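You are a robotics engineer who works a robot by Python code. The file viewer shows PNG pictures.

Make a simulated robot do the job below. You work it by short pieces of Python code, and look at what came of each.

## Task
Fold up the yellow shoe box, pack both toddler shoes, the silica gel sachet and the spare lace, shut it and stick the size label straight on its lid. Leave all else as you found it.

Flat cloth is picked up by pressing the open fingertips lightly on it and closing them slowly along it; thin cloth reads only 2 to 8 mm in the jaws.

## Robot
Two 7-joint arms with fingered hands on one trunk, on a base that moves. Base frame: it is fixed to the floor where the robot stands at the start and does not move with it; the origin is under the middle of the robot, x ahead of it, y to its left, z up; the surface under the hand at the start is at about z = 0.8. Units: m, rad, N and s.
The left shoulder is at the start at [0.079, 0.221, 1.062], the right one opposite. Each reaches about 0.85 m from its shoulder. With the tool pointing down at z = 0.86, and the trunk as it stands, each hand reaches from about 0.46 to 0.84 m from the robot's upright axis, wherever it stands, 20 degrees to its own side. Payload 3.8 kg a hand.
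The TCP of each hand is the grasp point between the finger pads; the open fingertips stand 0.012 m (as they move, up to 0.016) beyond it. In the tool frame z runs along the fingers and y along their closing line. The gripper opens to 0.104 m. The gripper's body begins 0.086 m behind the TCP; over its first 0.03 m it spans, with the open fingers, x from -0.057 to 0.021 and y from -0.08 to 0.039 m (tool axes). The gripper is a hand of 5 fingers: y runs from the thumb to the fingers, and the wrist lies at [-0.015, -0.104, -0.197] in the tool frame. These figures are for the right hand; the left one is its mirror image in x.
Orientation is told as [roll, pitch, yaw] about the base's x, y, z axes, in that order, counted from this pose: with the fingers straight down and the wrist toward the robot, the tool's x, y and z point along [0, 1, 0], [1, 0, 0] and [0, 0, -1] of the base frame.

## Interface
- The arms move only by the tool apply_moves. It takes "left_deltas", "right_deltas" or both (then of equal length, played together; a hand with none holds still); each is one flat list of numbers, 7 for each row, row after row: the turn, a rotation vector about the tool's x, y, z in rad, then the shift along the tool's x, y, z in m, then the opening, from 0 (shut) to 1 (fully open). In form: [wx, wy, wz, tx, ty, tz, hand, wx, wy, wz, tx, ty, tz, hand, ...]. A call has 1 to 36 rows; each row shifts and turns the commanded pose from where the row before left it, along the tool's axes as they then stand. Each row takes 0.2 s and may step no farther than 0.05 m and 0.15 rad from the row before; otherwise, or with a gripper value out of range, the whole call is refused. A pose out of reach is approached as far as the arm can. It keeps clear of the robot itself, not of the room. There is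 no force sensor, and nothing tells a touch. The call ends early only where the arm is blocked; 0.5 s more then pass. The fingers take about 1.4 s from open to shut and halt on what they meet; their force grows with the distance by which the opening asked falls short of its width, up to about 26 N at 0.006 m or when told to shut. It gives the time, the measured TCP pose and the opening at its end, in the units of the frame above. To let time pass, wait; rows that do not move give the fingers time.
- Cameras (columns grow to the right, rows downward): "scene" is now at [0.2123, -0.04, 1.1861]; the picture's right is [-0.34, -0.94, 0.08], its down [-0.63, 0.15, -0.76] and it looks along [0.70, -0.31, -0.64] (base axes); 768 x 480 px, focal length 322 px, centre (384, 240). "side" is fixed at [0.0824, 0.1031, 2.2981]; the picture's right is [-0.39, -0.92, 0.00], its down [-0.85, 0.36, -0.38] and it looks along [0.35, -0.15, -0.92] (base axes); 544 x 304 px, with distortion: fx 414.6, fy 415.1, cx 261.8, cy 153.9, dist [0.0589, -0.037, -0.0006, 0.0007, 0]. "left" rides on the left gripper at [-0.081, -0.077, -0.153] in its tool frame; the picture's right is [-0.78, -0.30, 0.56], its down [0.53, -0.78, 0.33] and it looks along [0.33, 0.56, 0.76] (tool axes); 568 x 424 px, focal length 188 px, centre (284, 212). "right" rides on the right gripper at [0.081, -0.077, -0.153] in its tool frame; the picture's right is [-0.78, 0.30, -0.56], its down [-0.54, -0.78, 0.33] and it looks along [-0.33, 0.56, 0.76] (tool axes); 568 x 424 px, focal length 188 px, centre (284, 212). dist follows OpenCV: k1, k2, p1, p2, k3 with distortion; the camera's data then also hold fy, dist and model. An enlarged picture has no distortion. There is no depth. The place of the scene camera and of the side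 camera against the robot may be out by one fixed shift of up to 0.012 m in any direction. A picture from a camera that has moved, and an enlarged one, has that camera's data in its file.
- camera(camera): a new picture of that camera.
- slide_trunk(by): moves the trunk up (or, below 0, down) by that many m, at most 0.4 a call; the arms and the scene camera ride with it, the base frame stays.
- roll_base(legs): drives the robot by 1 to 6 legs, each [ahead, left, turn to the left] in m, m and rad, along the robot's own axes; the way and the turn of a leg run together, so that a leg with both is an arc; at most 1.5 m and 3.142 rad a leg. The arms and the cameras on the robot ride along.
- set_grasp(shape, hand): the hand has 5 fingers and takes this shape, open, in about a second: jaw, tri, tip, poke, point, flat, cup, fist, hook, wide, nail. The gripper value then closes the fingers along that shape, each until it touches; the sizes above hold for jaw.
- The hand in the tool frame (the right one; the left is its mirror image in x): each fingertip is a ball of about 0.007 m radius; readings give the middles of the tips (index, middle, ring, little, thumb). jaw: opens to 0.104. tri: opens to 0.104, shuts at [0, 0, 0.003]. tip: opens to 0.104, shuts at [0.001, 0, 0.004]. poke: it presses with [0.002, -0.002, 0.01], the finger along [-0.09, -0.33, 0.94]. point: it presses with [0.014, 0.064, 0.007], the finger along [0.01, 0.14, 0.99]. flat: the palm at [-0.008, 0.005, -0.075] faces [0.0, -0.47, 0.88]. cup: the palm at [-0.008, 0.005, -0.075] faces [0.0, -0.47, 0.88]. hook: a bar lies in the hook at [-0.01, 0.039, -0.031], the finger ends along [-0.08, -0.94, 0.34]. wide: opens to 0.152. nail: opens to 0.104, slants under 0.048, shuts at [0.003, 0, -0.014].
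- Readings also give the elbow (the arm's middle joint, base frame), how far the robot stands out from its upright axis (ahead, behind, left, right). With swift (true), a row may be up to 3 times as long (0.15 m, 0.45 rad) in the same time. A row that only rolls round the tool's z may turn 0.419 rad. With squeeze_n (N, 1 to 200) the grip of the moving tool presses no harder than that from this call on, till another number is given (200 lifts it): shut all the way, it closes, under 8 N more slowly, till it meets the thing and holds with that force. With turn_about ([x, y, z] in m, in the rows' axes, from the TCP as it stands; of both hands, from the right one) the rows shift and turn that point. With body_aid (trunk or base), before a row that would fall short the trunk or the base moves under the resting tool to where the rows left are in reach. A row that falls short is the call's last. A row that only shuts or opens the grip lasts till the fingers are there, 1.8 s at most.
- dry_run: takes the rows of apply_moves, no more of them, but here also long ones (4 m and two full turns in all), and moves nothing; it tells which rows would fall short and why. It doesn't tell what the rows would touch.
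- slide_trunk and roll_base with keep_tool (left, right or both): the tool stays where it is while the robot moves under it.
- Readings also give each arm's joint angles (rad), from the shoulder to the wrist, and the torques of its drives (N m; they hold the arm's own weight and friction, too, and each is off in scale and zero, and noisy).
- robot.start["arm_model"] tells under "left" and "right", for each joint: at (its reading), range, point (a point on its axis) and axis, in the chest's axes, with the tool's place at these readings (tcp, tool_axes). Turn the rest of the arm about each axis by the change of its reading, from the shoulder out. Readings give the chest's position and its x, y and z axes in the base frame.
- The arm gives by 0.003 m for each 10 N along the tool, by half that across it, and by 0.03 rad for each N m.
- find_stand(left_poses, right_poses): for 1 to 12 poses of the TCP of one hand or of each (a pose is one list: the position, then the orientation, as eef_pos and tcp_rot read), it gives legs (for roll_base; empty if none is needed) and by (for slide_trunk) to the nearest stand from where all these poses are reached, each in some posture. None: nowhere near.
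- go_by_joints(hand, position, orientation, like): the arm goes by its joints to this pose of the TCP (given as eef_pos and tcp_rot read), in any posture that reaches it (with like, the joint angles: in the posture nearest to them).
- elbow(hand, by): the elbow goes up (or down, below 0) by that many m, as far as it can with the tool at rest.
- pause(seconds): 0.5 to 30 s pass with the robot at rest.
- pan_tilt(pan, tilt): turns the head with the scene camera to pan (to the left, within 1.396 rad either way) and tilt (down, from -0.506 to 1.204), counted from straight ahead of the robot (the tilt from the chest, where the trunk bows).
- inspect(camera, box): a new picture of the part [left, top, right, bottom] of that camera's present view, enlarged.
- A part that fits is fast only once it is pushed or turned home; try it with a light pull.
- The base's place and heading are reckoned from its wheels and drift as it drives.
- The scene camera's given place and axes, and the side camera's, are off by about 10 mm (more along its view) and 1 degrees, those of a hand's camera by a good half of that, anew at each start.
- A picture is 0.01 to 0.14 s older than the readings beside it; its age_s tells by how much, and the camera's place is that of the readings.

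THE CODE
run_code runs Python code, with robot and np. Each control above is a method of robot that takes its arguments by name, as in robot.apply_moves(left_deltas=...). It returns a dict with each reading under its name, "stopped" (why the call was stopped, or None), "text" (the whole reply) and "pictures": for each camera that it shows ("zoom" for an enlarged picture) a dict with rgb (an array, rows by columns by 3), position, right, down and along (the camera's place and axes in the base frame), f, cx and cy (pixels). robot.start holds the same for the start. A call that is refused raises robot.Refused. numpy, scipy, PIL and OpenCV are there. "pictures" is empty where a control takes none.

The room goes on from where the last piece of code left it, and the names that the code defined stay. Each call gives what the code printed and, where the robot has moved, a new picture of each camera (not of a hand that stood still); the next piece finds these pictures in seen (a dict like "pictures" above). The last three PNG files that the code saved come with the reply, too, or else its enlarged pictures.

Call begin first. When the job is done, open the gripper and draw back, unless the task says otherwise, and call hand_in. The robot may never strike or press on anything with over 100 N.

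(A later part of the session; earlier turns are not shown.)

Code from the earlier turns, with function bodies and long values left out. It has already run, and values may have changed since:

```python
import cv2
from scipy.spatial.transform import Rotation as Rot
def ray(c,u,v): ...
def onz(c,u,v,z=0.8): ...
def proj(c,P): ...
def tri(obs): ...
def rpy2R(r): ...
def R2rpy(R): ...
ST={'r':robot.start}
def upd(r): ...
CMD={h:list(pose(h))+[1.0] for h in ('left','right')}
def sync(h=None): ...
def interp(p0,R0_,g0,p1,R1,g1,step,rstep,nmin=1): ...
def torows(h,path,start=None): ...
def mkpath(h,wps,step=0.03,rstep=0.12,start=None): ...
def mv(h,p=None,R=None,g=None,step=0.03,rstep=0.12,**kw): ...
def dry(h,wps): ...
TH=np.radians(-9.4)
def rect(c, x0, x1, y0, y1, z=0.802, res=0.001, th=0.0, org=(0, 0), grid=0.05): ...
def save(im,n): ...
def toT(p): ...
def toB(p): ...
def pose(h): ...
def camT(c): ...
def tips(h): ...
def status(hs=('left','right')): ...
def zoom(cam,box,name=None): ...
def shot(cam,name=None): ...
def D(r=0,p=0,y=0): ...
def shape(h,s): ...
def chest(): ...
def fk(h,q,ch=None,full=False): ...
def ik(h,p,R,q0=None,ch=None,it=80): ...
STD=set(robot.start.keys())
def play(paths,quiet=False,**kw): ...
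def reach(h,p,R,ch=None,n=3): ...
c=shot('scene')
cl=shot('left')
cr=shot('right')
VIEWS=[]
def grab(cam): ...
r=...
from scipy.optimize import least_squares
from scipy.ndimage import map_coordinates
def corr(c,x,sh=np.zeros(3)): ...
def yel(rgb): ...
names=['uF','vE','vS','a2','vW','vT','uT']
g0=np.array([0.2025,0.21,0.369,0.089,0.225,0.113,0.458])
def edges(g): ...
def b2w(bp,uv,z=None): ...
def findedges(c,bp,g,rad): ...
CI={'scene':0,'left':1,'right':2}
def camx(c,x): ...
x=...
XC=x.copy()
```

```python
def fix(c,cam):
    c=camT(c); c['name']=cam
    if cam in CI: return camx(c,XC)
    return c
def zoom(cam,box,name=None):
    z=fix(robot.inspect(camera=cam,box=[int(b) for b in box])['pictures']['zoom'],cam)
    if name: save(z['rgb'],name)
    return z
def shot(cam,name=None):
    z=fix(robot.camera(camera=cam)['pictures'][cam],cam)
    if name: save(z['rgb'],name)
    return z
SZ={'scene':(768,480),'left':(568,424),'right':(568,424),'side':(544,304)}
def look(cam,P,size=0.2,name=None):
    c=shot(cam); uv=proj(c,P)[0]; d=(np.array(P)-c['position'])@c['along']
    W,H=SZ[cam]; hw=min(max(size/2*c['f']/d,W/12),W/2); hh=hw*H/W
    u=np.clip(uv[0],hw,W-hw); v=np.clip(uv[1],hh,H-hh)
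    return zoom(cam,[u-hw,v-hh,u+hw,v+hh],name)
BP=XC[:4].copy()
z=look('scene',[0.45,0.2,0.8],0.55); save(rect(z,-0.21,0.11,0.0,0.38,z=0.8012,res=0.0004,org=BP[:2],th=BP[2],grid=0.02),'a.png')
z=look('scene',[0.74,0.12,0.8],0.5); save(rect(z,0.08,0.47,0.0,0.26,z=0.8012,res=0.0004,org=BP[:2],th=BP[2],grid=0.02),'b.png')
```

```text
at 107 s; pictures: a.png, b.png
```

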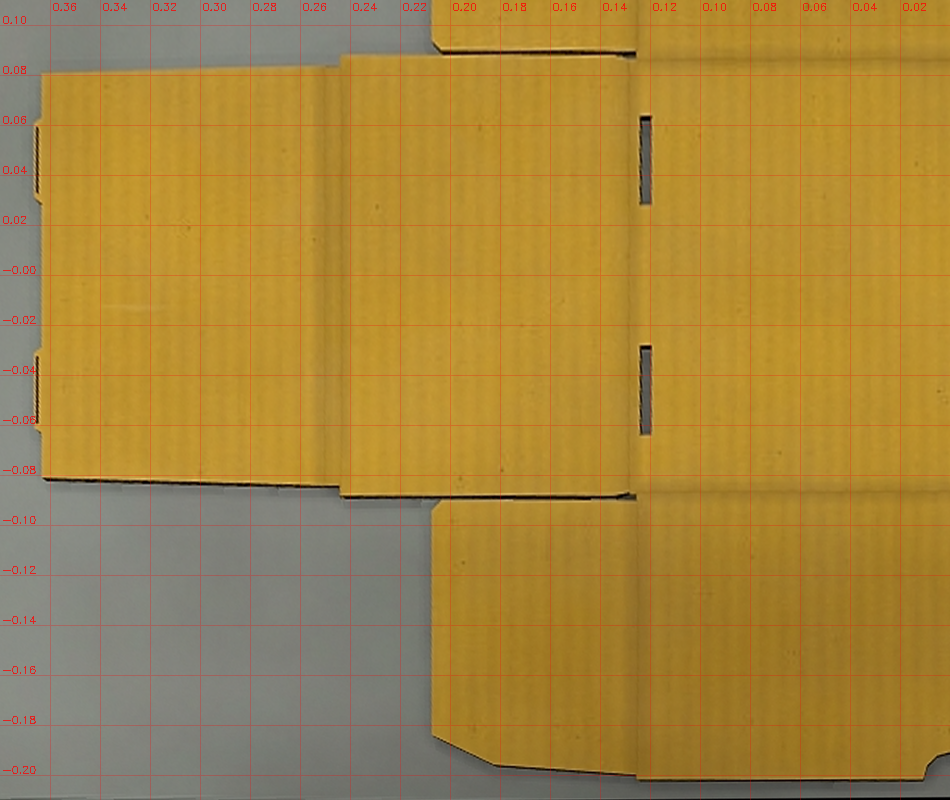

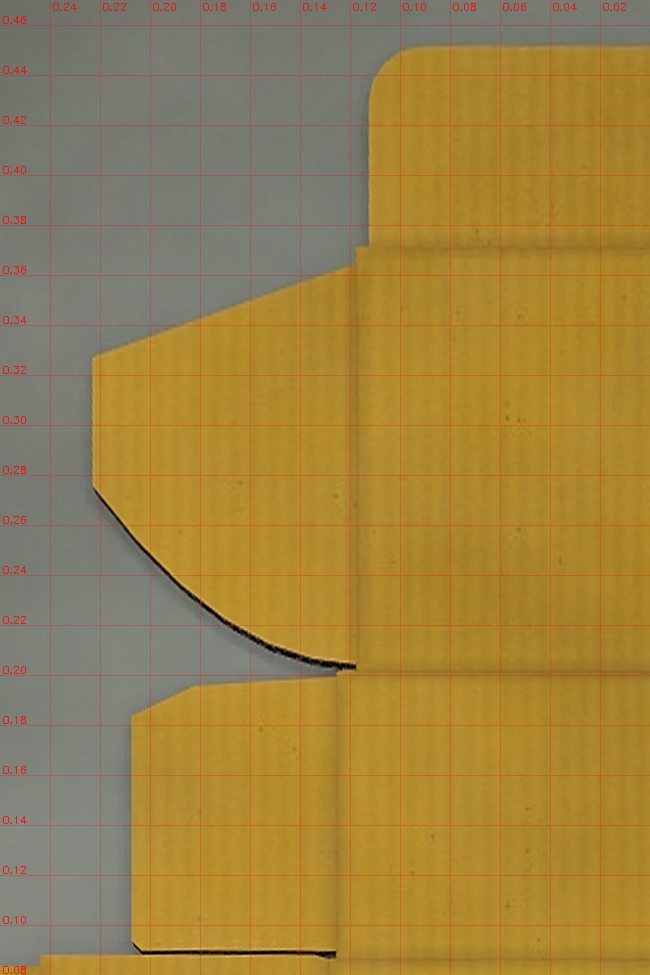

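```python
def trim(h,n=6):
    E=[];Er=[]
    p0=CMD[h][0].copy()
    for i in range(n):
        mv(h,p0+[0,0,0.002*((i+1)%2)],quiet=True); p,R=pose(h); E.append(p-CMD[h][0]); Er.append(Rot.from_matrix(R@CMD[h][1].T).as_rotvec())
    E=np.array(E);Er=np.array(Er)
    print('trim',h,E.mean(0)*1000,'sd',E.std(0)*1000,Er.mean(0),Er.std(0))
    CMD[h][0]=CMD[h][0]+E.mean(0); CMD[h][1]=Rot.from_rotvec(Er.mean(0)).as_matrix()@CMD[h][1]
def jac(h):
    P,Q,pts,axs=fk(h,ST['r'][h+'_joint angles'],full=True)
    return np.vstack([np.cross(axs,P-pts).T,axs.T])
def tq(h): return np.array(ST['r'][h+'_joint torques'])
def force(h,t0):
    J=jac(h)[:3]; w=1/np.array([0.25,0.25,0.12,0.12,0.03,0.02,0.015])
    return -np.linalg.lstsq(J.T*w[:,None],(tq(h)-t0)*w,rcond=None)[0]
def B(u,v,z=0.0): return b2w(BP,[u,v],0.7995+z)[0]
mv('left',B(0.03,0.05,0.06),D(0,0,-80),1)
trim('left')
mv('left',B(0.03,0.05,0.022),D(0,0,-80),1,step=0.015); t0=tq('left')
for dz in (0.019,0.017,0.015,0.014,0.013,0.012,0.011,0.010):
    mv('left',B(0.03,0.05,dz),quiet=True)
    f=force('left',t0)
    print(dz,np.round((pose('left')[0]-CMD['left'][0])*1000,1),np.round(tips('left')[:,2],4),np.round(f,1),np.array(ST['r']['left_fingertips'])[[0,1,4]].ravel())
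    if f[2]>12: break
```

```text
left p [0.514  0.0606 0.8612] rpy deg [ -0.1   0.1 -80.2] gap 0.1038 err mm [-2.  -1.3  1.7] rerr 0.003 q [ 0.78  0.42 -0.76  1.38  1.23 -1.26 -0.87]
trim left [-1.7767 -1.4825  2.1   ] sd [0.4594 0.6874 0.5715] [ 0.0006  0.0021 -0.0027] [0. 0. 0.]
left p [0.5152 0.0619 0.8199] rpy deg [ -0.1   0.1 -80.2] gap 0.1038 err mm [-0.8 -0.  -1.6] rerr 0.003 q [ 0.74  0.39 -0.77  1.28  1.22 -1.2  -0.96]
0.019 [ 0.2  0.4 -1. ] [0.8144 0.8133 0.8173 0.8362 0.8155] [-0.1  0.8  0.8] [-0.0059  0.058   0.0031  0.011   0.0593  0.0041 -0.0004 -0.0594  0.0021]
0.017 [-0.2  0.6 -1. ] [0.8124 0.8113 0.8153 0.8342 0.8135] [-0.1  0.8  0.9] [-0.0059  0.058   0.0031  0.011   0.0593  0.0041 -0.0004 -0.0594  0.0021]
0.015 [-0.2 -0.   0.4] [0.8118 0.8107 0.8147 0.8336 0.8129] [0.1 0.5 0.6] [-0.0059  0.058   0.0031  0.011   0.0593  0.0041 -0.0004 -0.0594  0.0021]
0.014 [ 0.1 -0.1  1.2] [0.8117 0.8106 0.8146 0.8335 0.8125] [-0.2  0.8  2.3] [-0.0059  0.058   0.0031  0.011   0.0593  0.0041 -0.0004 -0.0594  0.0021]
0.013 [ 0.8 -0.1  1.6] [0.8115 0.8105 0.8146 0.8335 0.8115] [-0.2  0.5  2.7] [-0.0059  0.058   0.0031  0.011   0.0593  0.0041 -0.0004 -0.0594  0.0021]
0.012 [ 0.4 -0.1  2.3] [0.8115 0.8106 0.8146 0.8335 0.8109] [-0.4  0.7  4.3] [-0.0059  0.058   0.0031  0.011   0.0593  0.0041 -0.0004 -0.0594  0.0021]
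0.011 [0.4 0.1 2.9] [0.8113 0.8103 0.8144 0.8333 0.8103] [-0.5  0.1  4.6] [-0.0059  0.058   0.0031  0.011   0.0593  0.0041 -0.0004 -0.0594  0.0021]
0.01 [0.4 0.3 3.7] [0.8111 0.8101 0.8142 0.8331 0.8101] [-1.3  0.8  6. ] [-0.0059  0.058   0.0031  0.011   0.0593  0.0041 -0.0004 -0.0594  0.0021]
at 121 s; pictures: scene, left, side
```

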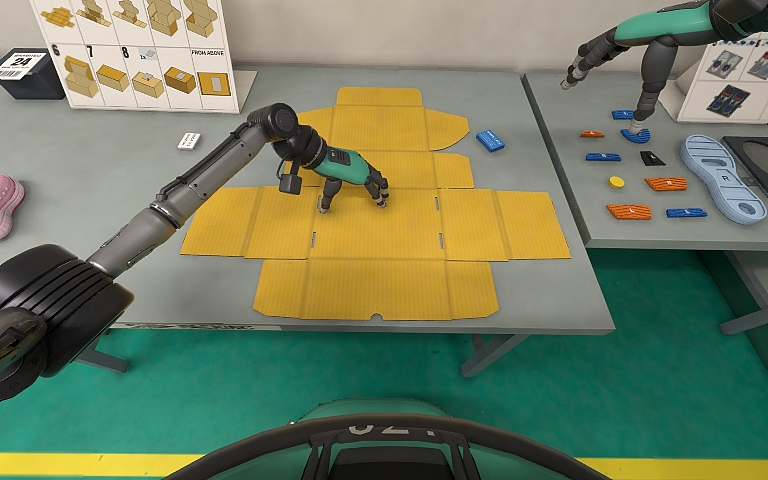

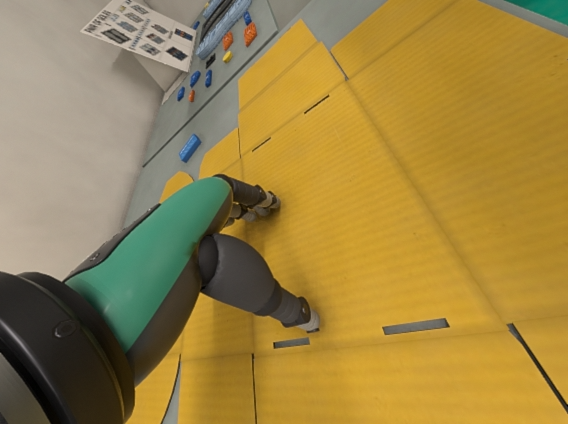

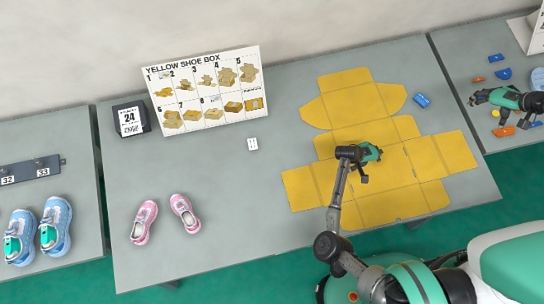

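```python
def at(P,R,off): return np.array(P)-R@np.array(off)
shape('right','nail')
Rn=D(0,-28,15)
mv('right',[0.36,-0.2,0.95],Rn,0.6)
print(ST['r']['right_fingertips'])
THN=np.array(ST['r']['right_fingertips'][4])
mv('right',at(B(-0.2016-0.011,-0.07,0.04),Rn,THN),Rn)
trim('right')
print(tips('right'))
```

```text
EXTRA {'right hand out of reach, approached as far as the arm can': 'row 7 (row 7: joint 4 at its end (1 is at the shoulder); short by 0.022 m and 0.052 rad)'}
right p [ 0.3955 -0.2245  0.9729] rpy deg [ -0.6 -21.5  18.9] gap 0.0705 err mm [ 35.5 -24.5  22.9] rerr 0.129 q [ 0.35  1.73 -0.8   2.51  0.03 -0.54  1.48]
[[0.0004, 0.0246, 0.0019], [-0.0091, -0.0035, -0.0549], [-0.0252, -0.0074, -0.0631], [-0.0362, -0.0066, -0.0676], [0.001, -0.0251, 0.002]]
EXTRA {'right hand out of reach, approached as far as the arm can': 'row 1 (row 1: joint 4 at its end (1 is at the shoulder); short by 0.018 m and 0.0 rad)'}
right p [ 0.3935 -0.2173  0.9672] rpy deg [ -0.6 -21.5  18.9] gap 0.0676 err mm [  99.5 -164.   114.2] rerr 0.129 q [ 0.34  1.7  -0.81  2.51  0.01 -0.57  1.48]
trim right [  98.9331 -164.1283  112.2337] sd [0.4471 0.803  0.701 ] [-0.043   0.1047  0.0623] [0.0008 0.0002 0.0004]
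[[ 0.4256 -0.2064  0.9816]
 [ 0.376  -0.2331  1.0071]
 [ 0.3751 -0.2489  1.0144]
 [ 0.3754 -0.2608  1.0199]
 [ 0.3567 -0.2305  0.9552]]
at 132 s; pictures: scene, right, left, side
```

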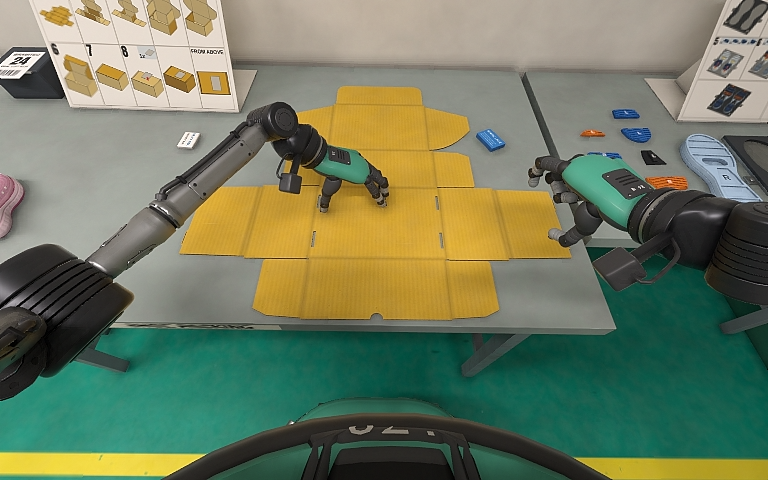

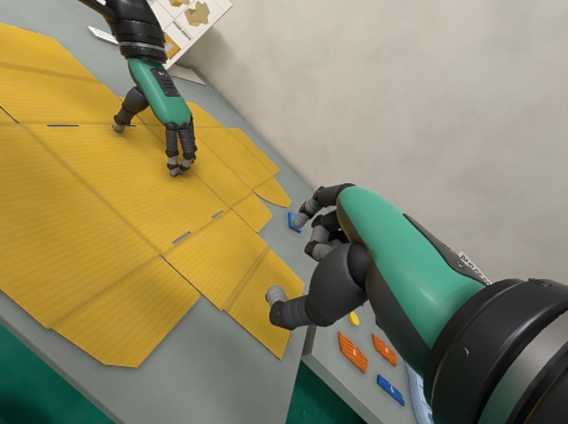

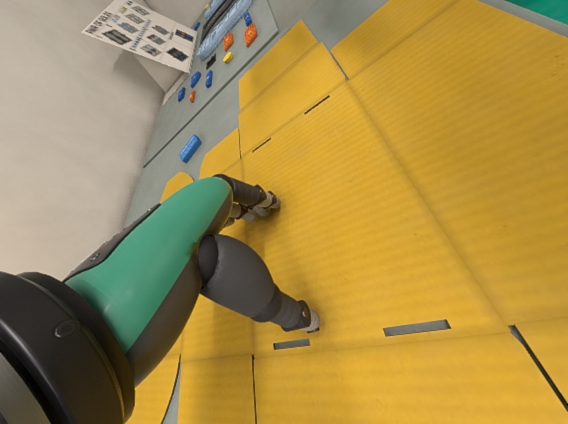

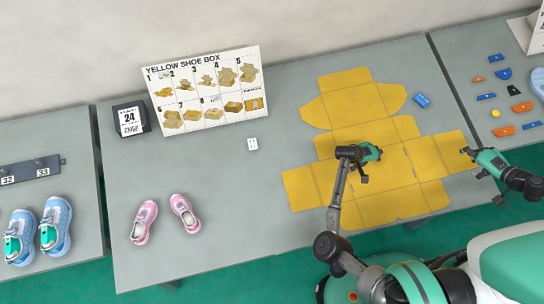

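```python
class Short(Exception): pass
def play(paths,quiet=False,check=True,**kw):
    n=max(len(v) for v in paths.values())
    paths={h:list(v)+[v[-1]]*(n-len(v)) for h,v in paths.items()}
    for i in range(0,n,36):
        a={h+'_deltas':torows(h,v[i:i+36]) for h,v in paths.items()}
        if check:
            d=robot.dry_run(**a)
            bad={k:v for k,v in d.items() if 'short' in k}
            if bad: raise Short('dry run (chunk %d): %s'%(i,bad))
        r=upd(robot.apply_moves(**a,**kw))
        for h,v in paths.items(): CMD[h]=[np.array(v[i:i+36][-1][0]),v[i:i+36][-1][1],v[i:i+36][-1][2]]
        ex={k:v for k,v in r.items() if k not in STD and 'joints allow' not in k}
        if ex: print('EXTRA',ex)
        if r['stopped'] or any('reach' in k or 'short' in k for k in ex):
            status(paths.keys())
            for h in paths: sync(h)
            raise Short(str(r['stopped'])+str(ex))
    if not quiet: status(paths.keys())
    return r
def basepos(): 
    r=ST['r']['robot x, y, heading']; return np.r_[toT([r[0],r[1],0])[:2],r[2]-TH]
def roll(legs,**kw):
    old={h:[x.copy() if hasattr(x,'copy') else x for x in CMD[h]] for h in CMD}
    r=upd(robot.roll_base(legs=legs,**kw)); sync(); print('base',basepos(),r['stopped']); return r
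def trunk(by,**kw):
    r=upd(robot.slide_trunk(by=by,**kw)); sync(); print('chest',chest()[0],r['stopped'],{k:v for k,v in r.items() if k not in STD and 'joints allow' not in k}); return r
def shape(h,s):
    r=upd(robot.set_grasp(shape=s,hand=h)); CMD[h][2]=1.0; upd(robot.pause(seconds=0.5)); return r
sync('right')
mv('left',B(0.02,0.05,0.06))
mv('right',[0.42,-0.22,0.95],D(0,-10,15))
roll([[-0.07,0,0]])
def fitblank(cams,bp,sel=None,rads=(0.012,0.006,0.004)):
    g=XC[4:11]; E=edges(g); bp=np.array(bp,float)
    for rad in rads:
        obs=[[o for o in findedges(c,bp,g,rad) if sel is None or sel(E[o[0],0],E[o[0],1])] for c in cams]
        def res(y):
            b=np.r_[y,bp[3]]; R_=[]
            for c,ob in zip(cams,obs):
                for i,px in ob:
                    W=onz(c,px[0],px[1],b[3]); R_.append(1000*(W-b2w(b,E[i,:2])[0])@b2w([0,0,b[2],0],E[i,2:])[0])
            return np.array(R_)
        s=least_squares(res,bp[:3],loss='soft_l1',x_scale=0.01); bp[:3]=s.x
    print('blank',bp,'n',len(s.fun),'rms',s.fun.std()); return bp
BP=fitblank([shot('scene'),shot('left'),shot('right')],BP)
for h,p,R in (('right',at(B(-0.2126,-0.05,0.01),Rn,[0,-0.04,-0.0035]),Rn),('left',B(0.02,0.05,0.01),D(0,0,-70))):
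    print(ik(h,p,R))
```

```text
left p [0.5069 0.0617 0.858 ] rpy deg [  0.1  -0.1 -80. ] gap 0.0974 err mm [ 0.9 -0.2 -1.5] rerr 0.002 q [ 0.75  0.44 -0.74  1.42  1.22 -1.26 -0.86]
right p [ 0.4193 -0.2208  0.9521] rpy deg [  0.3 -10.1  15. ] gap 0.0621 err mm [-0.7 -0.8  2.1] rerr 0.006 q [ 0.36  1.45 -0.65  2.38  0.61 -0.8   0.93]
base [-0.0651  0.0089 -0.0019] None
blank [ 0.486   0.0119 -0.001   0.8012] n 97 rms 0.22551802219580924
(array([ 0.0751,  0.6792, -1.0142,  2.1374, -0.6838, -0.9125,  1.2425]), 9.0547936985804e-06)
(array([ 0.848 ,  0.2641, -0.7474,  1.0049,  1.1652, -1.1044, -0.925 ]), 3.184215430200074e-05)
at 139 s; pictures: scene, right, left, side
```

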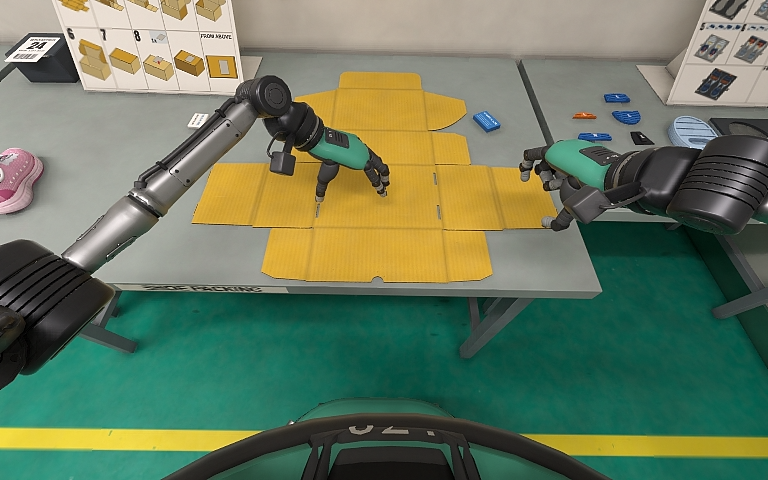

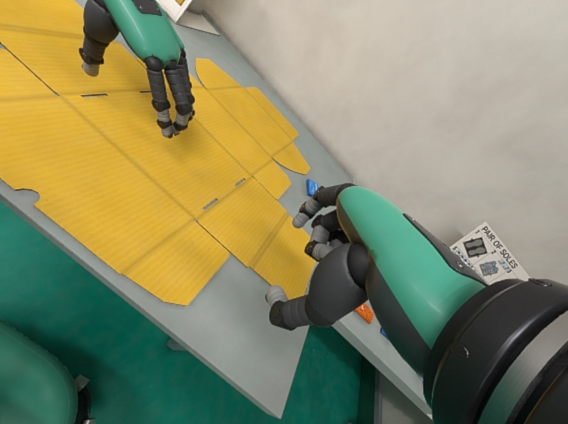

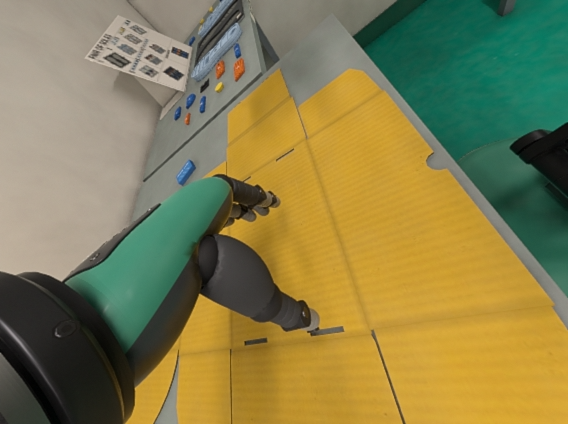

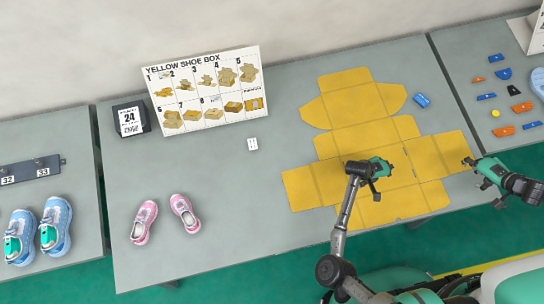

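```python
def press(h,F=6,dmax=0.02,d=(0,0,-1),step=0.0015,t0=None,verbose=False):
    d=np.array(d,float); d/=np.linalg.norm(d); t0=tq(h) if t0 is None else t0; p0=CMD[h][0].copy(); s=0
    while s<dmax-1e-9:
        s=min(s+step,dmax); mv(h,p0+d*s,quiet=True,check=False); f=force(h,t0)
        if verbose: print(round(s,4),np.round((pose(h)[0]-CMD[h][0])*1000,1),np.round(f,1))
        if -f@d>F: break
    print('press',h,'s',round(s,4),'p',pose(h)[0],'err',np.round((pose(h)[0]-CMD[h][0])*1000,1),'f',np.round(f,1)); return t0
mv('left',B(0.025,0.05,0.035),D(0,0,-75)); mv('left',B(0.025,0.05,0.02),step=0.01)
press('left',7)
print(ST['r']['right_fingertips'])
THN=np.array(ST['r']['right_fingertips'][4])
play({'right':mkpath('right',[([0.36,-0.12,0.88],Rn),(at(B(-0.2016-0.011,-0.06,0.03),Rn,THN),Rn)])})
trim('right',4)
print(tips('right'))
look('right',tips('right')[4],0.15,'a.png'); look('scene',tips('right')[4],0.15,'b.png');
```

```text
left p [0.5103 0.0633 0.8354] rpy deg [  0.    0.2 -75.3] gap 0.0974 err mm [-0.8  1.4  0.9] rerr 0.007 q [ 0.91  0.25 -0.74  0.97  1.21 -1.19 -1.01]
left p [0.5094 0.0629 0.8192] rpy deg [  0.1   0.1 -75.3] gap 0.0974 err mm [-1.7  1.  -0.3] rerr 0.007 q [ 0.9   0.24 -0.74  0.93  1.21 -1.17 -1.04]
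press left s 0.0135 p [0.5106 0.062  0.8134] err [-0.4  0.1  7.4] f [-1.2  0.4  8.1]
[[0.0005, 0.0386, -0.0026], [-0.0094, -0.0037, -0.0466], [-0.0241, -0.0066, -0.0554], [-0.0356, -0.0079, -0.0617], [-0.0001, -0.039, -0.0049]]
right p [ 0.3066 -0.0388  0.8434] rpy deg [ -0.1 -27.9  15.1] gap 0.0621 err mm [-2.2 -0.5 -0.1] rerr 0.003 q [ 0.02  0.7  -0.94  2.2  -0.63 -0.91  1.17]
trim right [-1.4529 -0.5511  1.2171] sd [0.5131 0.5946 0.4301] [0.0024 0.0014 0.0007] [0.0009 0.0002 0.0005]
[[ 0.3388 -0.0305  0.8651]
 [ 0.2853 -0.0551  0.8841]
 [ 0.2827 -0.071   0.8905]
 [ 0.2817 -0.0832  0.8954]
 [ 0.2717 -0.049   0.8307]]
at 156 s; pictures: scene, right, left, side, a.png, b.png
```

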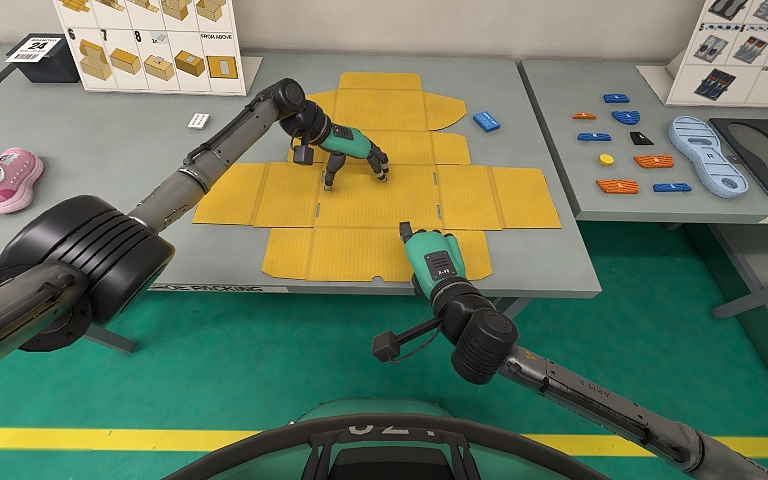

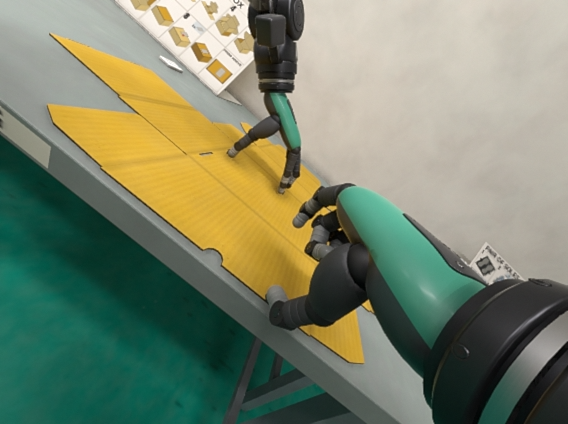

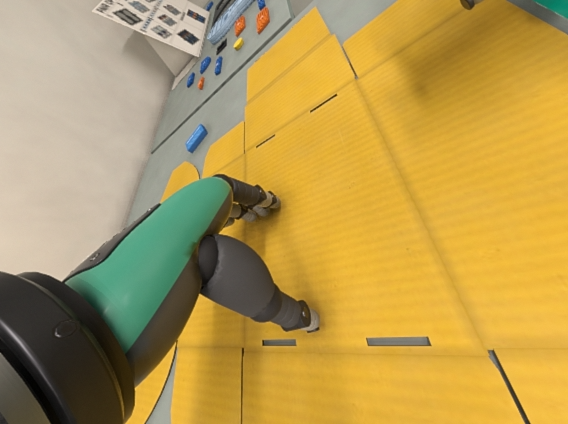

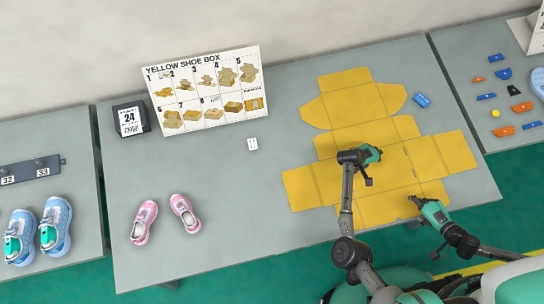

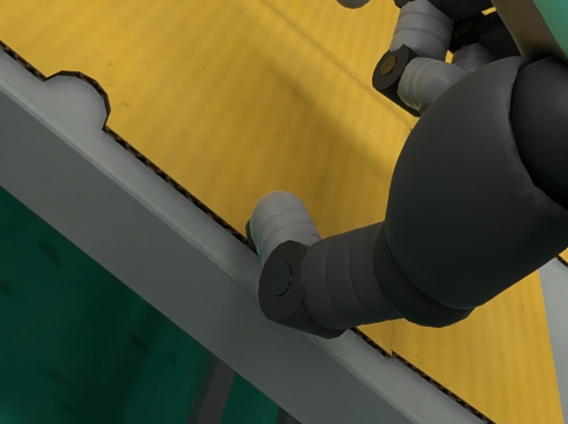

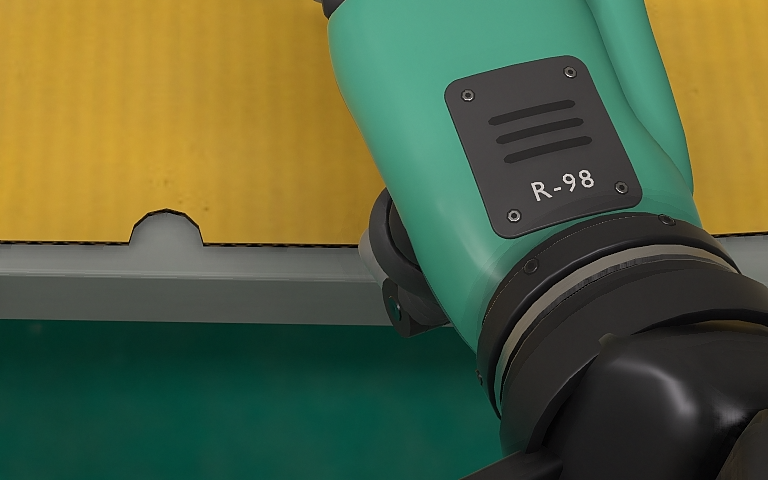

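```python
mv('right',at(B(-0.2016-0.011,-0.06,0.016),Rn,THN),Rn,step=0.008)
t0r=press('right',2.0,dmax=0.009,step=0.001,verbose=True)
print(tips('right')[4])
look('right',tips('right')[4],0.1,'a.png')
press('right',5,dmax=0.012,d=(1,0,0),step=0.002,t0=t0r,verbose=True)
print(tips('right')[4])
look('right',tips('right')[4],0.1,'b.png');look('left',tips('right')[4],0.1,'c.png');
```

```text
right p [ 0.3084 -0.0388  0.8293] rpy deg [ -0.5 -28.   15.1] gap 0.0621 err mm [-0.4 -0.6 -0.2] rerr 0.007 q [ 0.03  0.69 -0.96  2.16 -0.66 -0.89  1.2 ]
0.001 [ 0.6 -0.3  1.4] [-2.2 -1.1  1.1]
0.002 [-1.2  0.2  0. ] [-1.5 -0.7  1.1]
0.003 [-1.   0.9  1.8] [-2.1 -1.2  1. ]
0.004 [ 0.3 -1.3 -1.1] [-2.2 -1.1  1. ]
0.005 [-2.  -1.   0.2] [-2.2 -1.2  1.2]
0.006 [-0.5 -0.5  0.4] [-2.  -1.1  1. ]
0.007 [-0.2  0.9  0.8] [-1.5 -0.8  1. ]
0.008 [-0.1  0.4  1.6] [-1.6 -0.1  2.9]
press right s 0.008 p [ 0.3087 -0.0379  0.8231] err [-0.1  0.4  1.6] f [-1.6 -0.1  2.9]
[ 0.2745 -0.047   0.8083]
0.002 [-0.3 -0.4  1.3] [-4.5 -1.8  6.1]
0.004 [-0.8 -0.2  0.9] [-4.7 -1.2  5. ]
0.006 [-1.5 -0.5  2.7] [-4.1 -0.7  6.2]
0.008 [-1.8 -0.4  1.5] [-3.7 -1.1  4.2]
0.01 [-1.1  0.4  1.4] [-5.1 -1.4  5.5]
press right s 0.01 p [ 0.3177 -0.0379  0.8229] err [-1.1  0.4  1.4] f [-5.1 -1.4  5.5]
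[ 0.2818 -0.0474  0.8076]
at 166 s; pictures: scene, right, left, side, a.png, b.png, c.png
```

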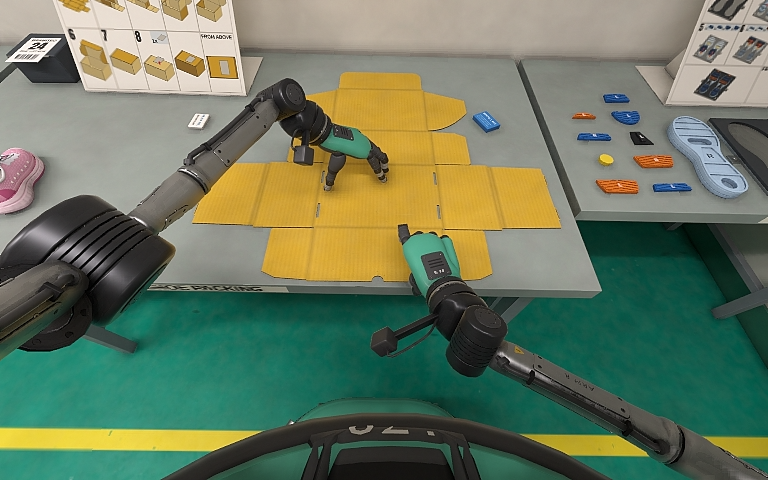

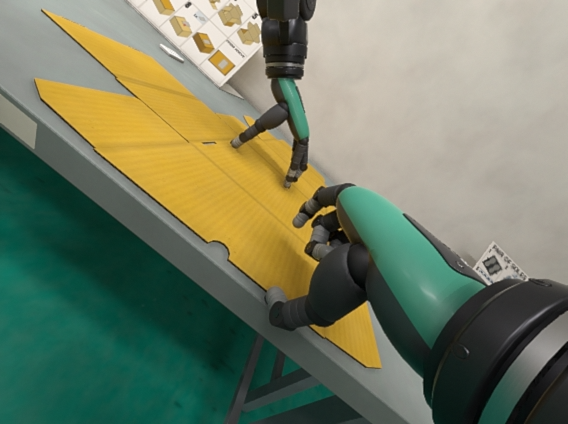

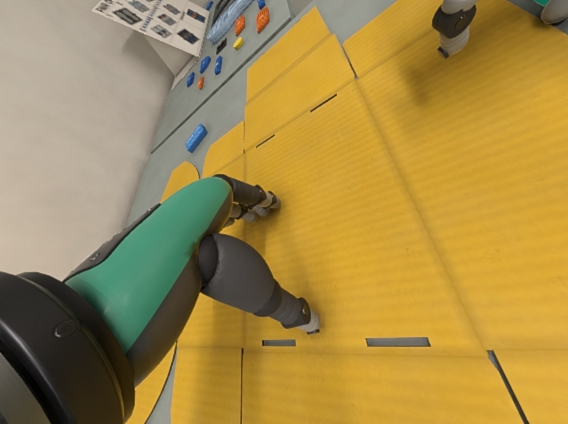

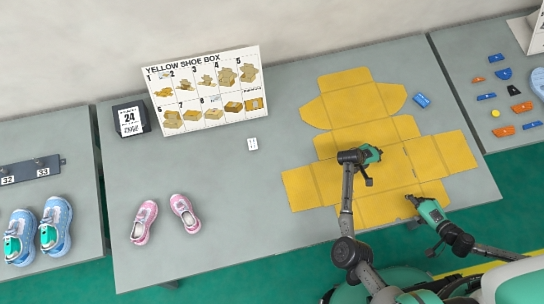

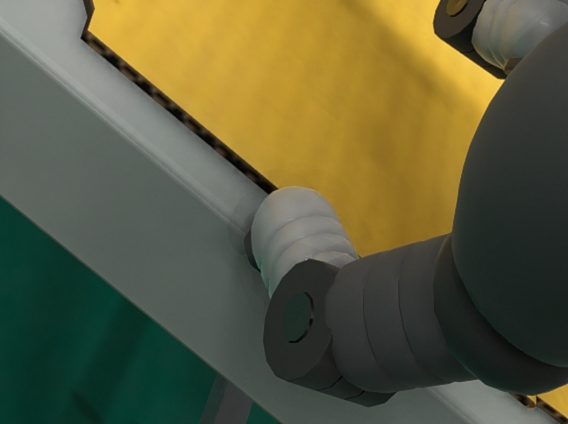

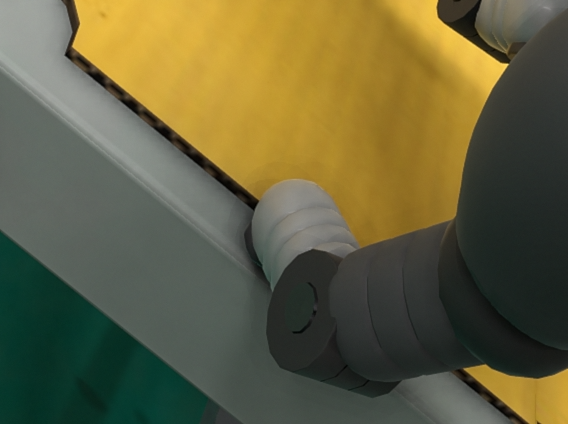

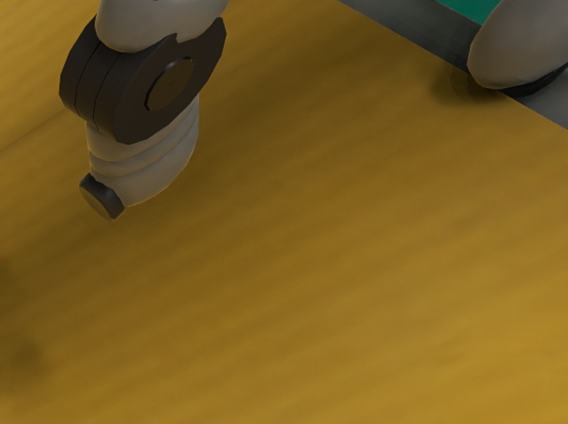

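```python
p0=CMD['right'][0].copy()
play({'right':mkpath('right',[(p0+[0.0005,0,0.006],),(p0+[0.002,0,0.018],)],step=0.003)})
print(force('right',t0r),tips('right')[4])
look('right',tips('right')[4],0.1,'b.png');look('left',tips('right')[4],0.1,'c.png');
```

```text
right p [ 0.3218 -0.0396  0.839 ] rpy deg [ -0.4 -27.8  15.2] gap 0.0627 err mm [ 1.  -1.3 -0.5] rerr 0.007 q [ 0.06  0.69 -0.94  2.17 -0.61 -0.9   1.16]
[-1.8709 -1.198   0.686 ] [ 0.2879 -0.0486  0.8252]
at 168 s; pictures: scene, right, side, b.png, c.png
```

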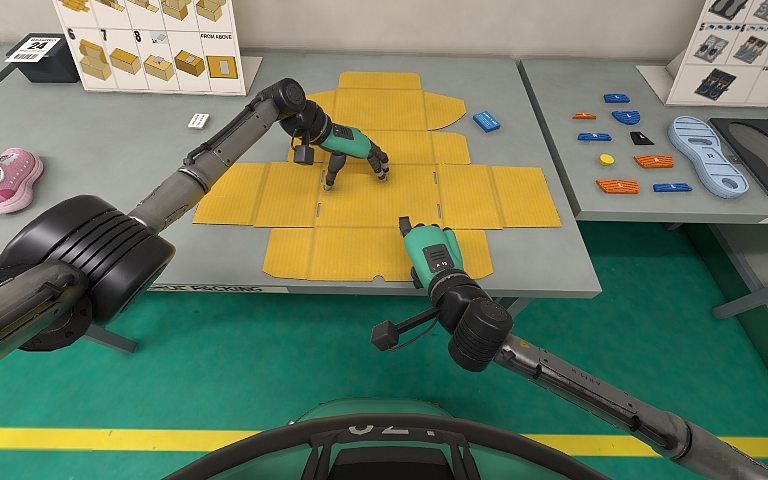

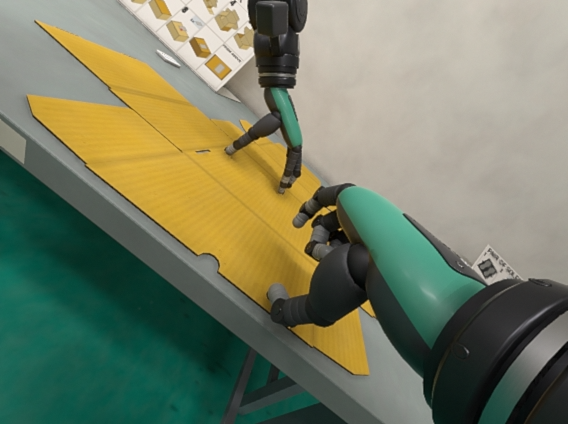

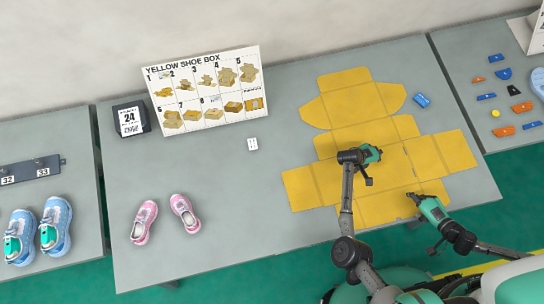

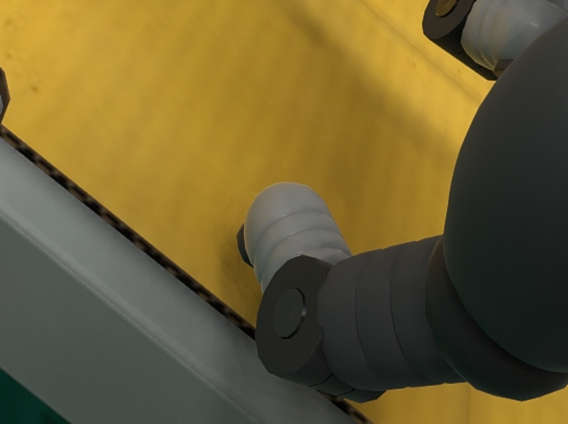

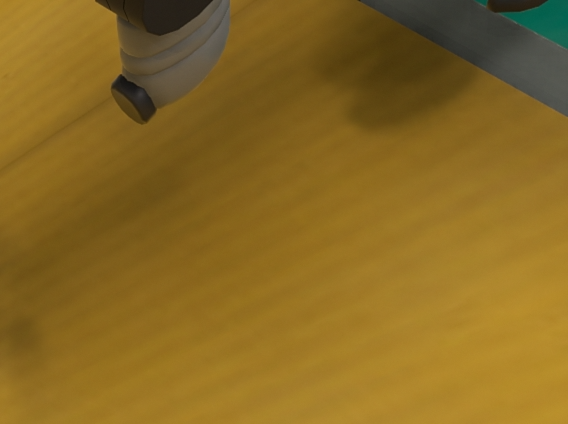

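```python
Rv=D(0,0,90)
play({'right':mkpath('right',[([0.35,-0.10,0.88],D(0,-10,30),0.6),(B(-0.145,-0.25,0.05),Rv,0.42)])})
upd(robot.pause(seconds=0.5))
BP=fitblank([shot('scene'),shot('left'),shot('right')],BP)
print(ST['r']['right_fingertips'],ST['r']['right_finger_gap'])
trim('right',4)
mv('right',B(-0.145,-0.255,0.008),Rv,step=0.01); mv('right',B(-0.145,-0.255,0.002),Rv,step=0.002)
t0r=press('right',4.0,dmax=0.014,step=0.001,verbose=True)
print(tips('right')[[0,4]])
look('scene',pose('right')[0],0.12,'a.png');look('right',pose('right')[0],0.12,'b.png');
```

```text
right p [ 0.3404 -0.2383  0.8496] rpy deg [-0.2 -0.3 90.1] gap 0.0435 err mm [-0.4 -0.3  0.1] rerr 0.007 q [ 0.77  1.15 -1.04  1.7   1.85 -1.08 -1.31]
blank [0.4882 0.0114 0.0039 0.8012] n 77 rms 0.2885056305175795
[[0.0008, 0.0289, -0.0139], [-0.0094, -0.0037, -0.0466], [-0.0241, -0.0066, -0.0554], [-0.0367, -0.0071, -0.0616], [0.0016, -0.0301, -0.0157]] 0.0438
trim right [ 0.0453 -0.7008  0.425 ] sd [0.7158 0.6756 0.6418] [-0.005  -0.002   0.0003] [0. 0. 0.]
right p [ 0.3447 -0.2434  0.807 ] rpy deg [-0.1 -0.2 90.1] gap 0.0438 err mm [ 0.5  0.8 -0.5] rerr 0.003 q [ 0.72  1.08 -1.05  1.58  1.84 -1.05 -1.39]
right p [ 0.3438 -0.2448  0.8021] rpy deg [-0.2 -0.1 90. ] gap 0.0438 err mm [-0.4 -0.6  0.6] rerr 0.004 q [ 0.71  1.08 -1.06  1.57  1.84 -1.05 -1.4 ]
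0.001 [ 0.6 -0.4  0.6] [0.1 0.2 0. ]
0.002 [ 1.   0.3 -0.5] [ 0.5  0.6 -0.3]
0.003 [0.2 0.3 0.2] [ 0.1  0.2 -0. ]
0.004 [0.1 0.4 1.3] [ 0.2  0.3 -0.1]
0.005 [-0.4 -0.2 -0.5] [ 0.5  0.7 -0.4]
0.006 [-0.3 -0.2  0.4] [ 0.3  0.5 -0.6]
0.007 [ 0.7 -0.4  1.5] [ 0.5  0.6 -0.4]
0.008 [ 0.4 -0.1  0.7] [-0.   0.3  0.2]
0.009 [ 0.  -0.1  1.8] [0.1 0.1 1.9]
0.01 [ 0.  -0.1  2.7] [0.  0.7 3.3]
0.011 [0.1 0.1 3.6] [-0.   0.8  4.8]
press right s 0.011 p [ 0.3443 -0.2441  0.7941] err [0.1 0.1 3.6] f [-0.   0.8  4.8]
[[ 0.3434 -0.2153  0.8082]
 [ 0.3431 -0.2745  0.8083]]
at 182 s; pictures: scene, right, side, a.png, b.png
```

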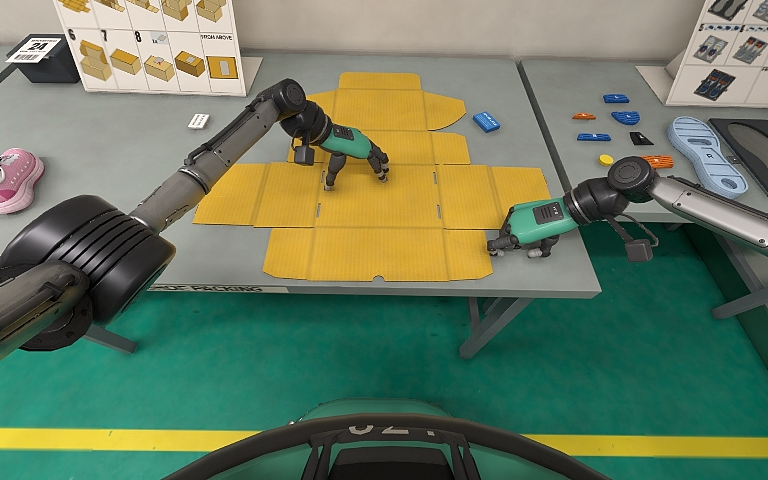

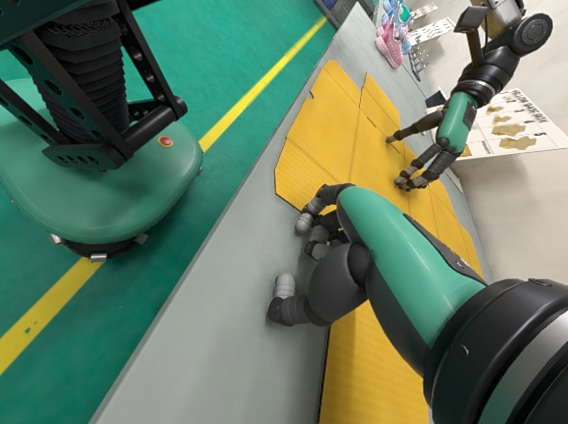

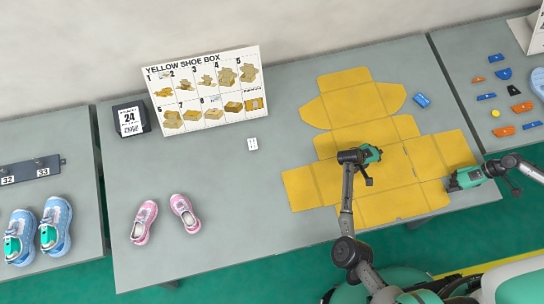

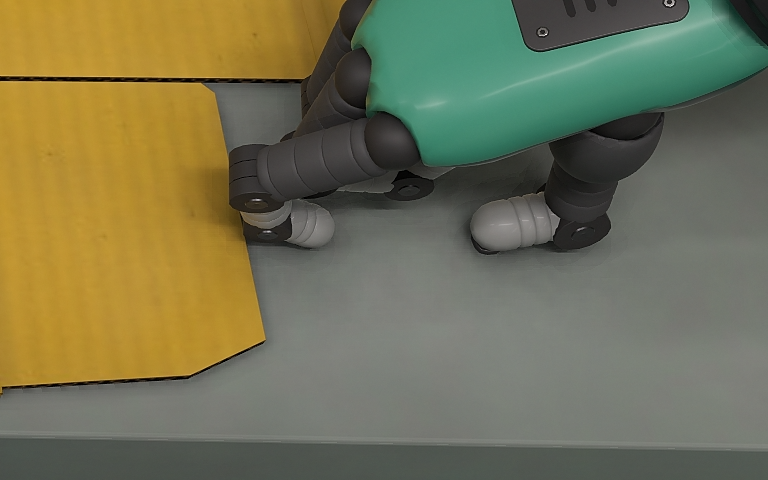

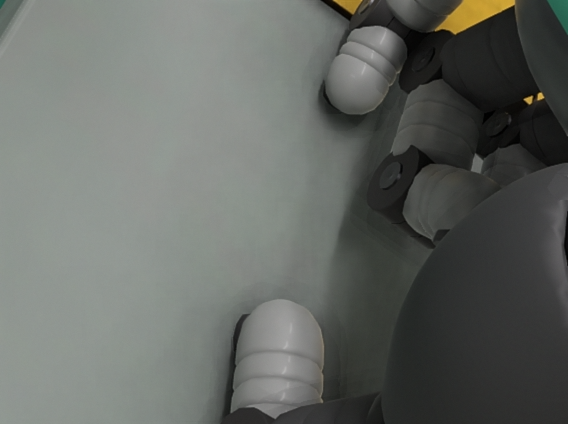

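```python
mv('right',B(-0.145,-0.255,0.01),Rv,step=0.01,quiet=True)
mv('right',B(-0.145,-0.2075-0.016+0.030,0.01),Rv,step=0.02,quiet=True)
mv('right',B(-0.145,-0.2075-0.016+0.030,0.0),Rv,step=0.004)
t0r=press('right',6.0,dmax=0.014,step=0.0015,verbose=True)
print(tips('right')[[0,4]],B(-0.145,-0.2075))
look('scene',pose('right')[0],0.12,'a.png')
mv('right',g=0.2,squeeze_n=5)
print(tips('right')[[0,4]],force('right',t0r))
look('scene',pose('right')[0],0.12,'b.png');look('right',tips('right')[4],0.08,'c.png');
```

```text
right p [ 0.3433 -0.1818  0.7987] rpy deg [-0.3 -0.2 90. ] gap 0.0438 err mm [-0.6  0.8 -0.8] rerr 0.006 q [ 0.75  0.99 -1.11  1.64  1.72 -0.99 -1.24]
0.0015 [-1.2 -0.9  0.6] [-0.3 -0.6  1.1]
0.003 [ 0.1 -0.8  0.1] [-0.3 -0.4  0.8]
0.0045 [-0.9 -0.7  1.1] [-0.5  0.3  1.7]
0.006 [-0.7 -0.5  2.2] [-0.5  0.6  4.5]
0.0075 [0.1 1.2 3.6] [-2.2  0.4  7.1]
press right s 0.0075 p [ 0.344  -0.1815  0.7956] err [0.1 1.2 3.6] f [-2.2  0.4  7.1]
[[ 0.3424 -0.1537  0.8111]
 [ 0.343  -0.212   0.8097]] [ 0.344  -0.1967  0.7995]
right p [ 0.344  -0.1822  0.7945] rpy deg [-0.2 -0.3 90. ] gap 0.0236 err mm [0.  0.4 2.5] rerr 0.007 q [ 0.74  0.98 -1.11  1.62  1.73 -0.99 -1.25]
[[ 0.3409 -0.1655  0.8105]
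 [ 0.3421 -0.2013  0.8103]] [-0.1356  0.3135  4.5639]
at 193 s; pictures: scene, right, left, side, a.png, b.png, c.png
```

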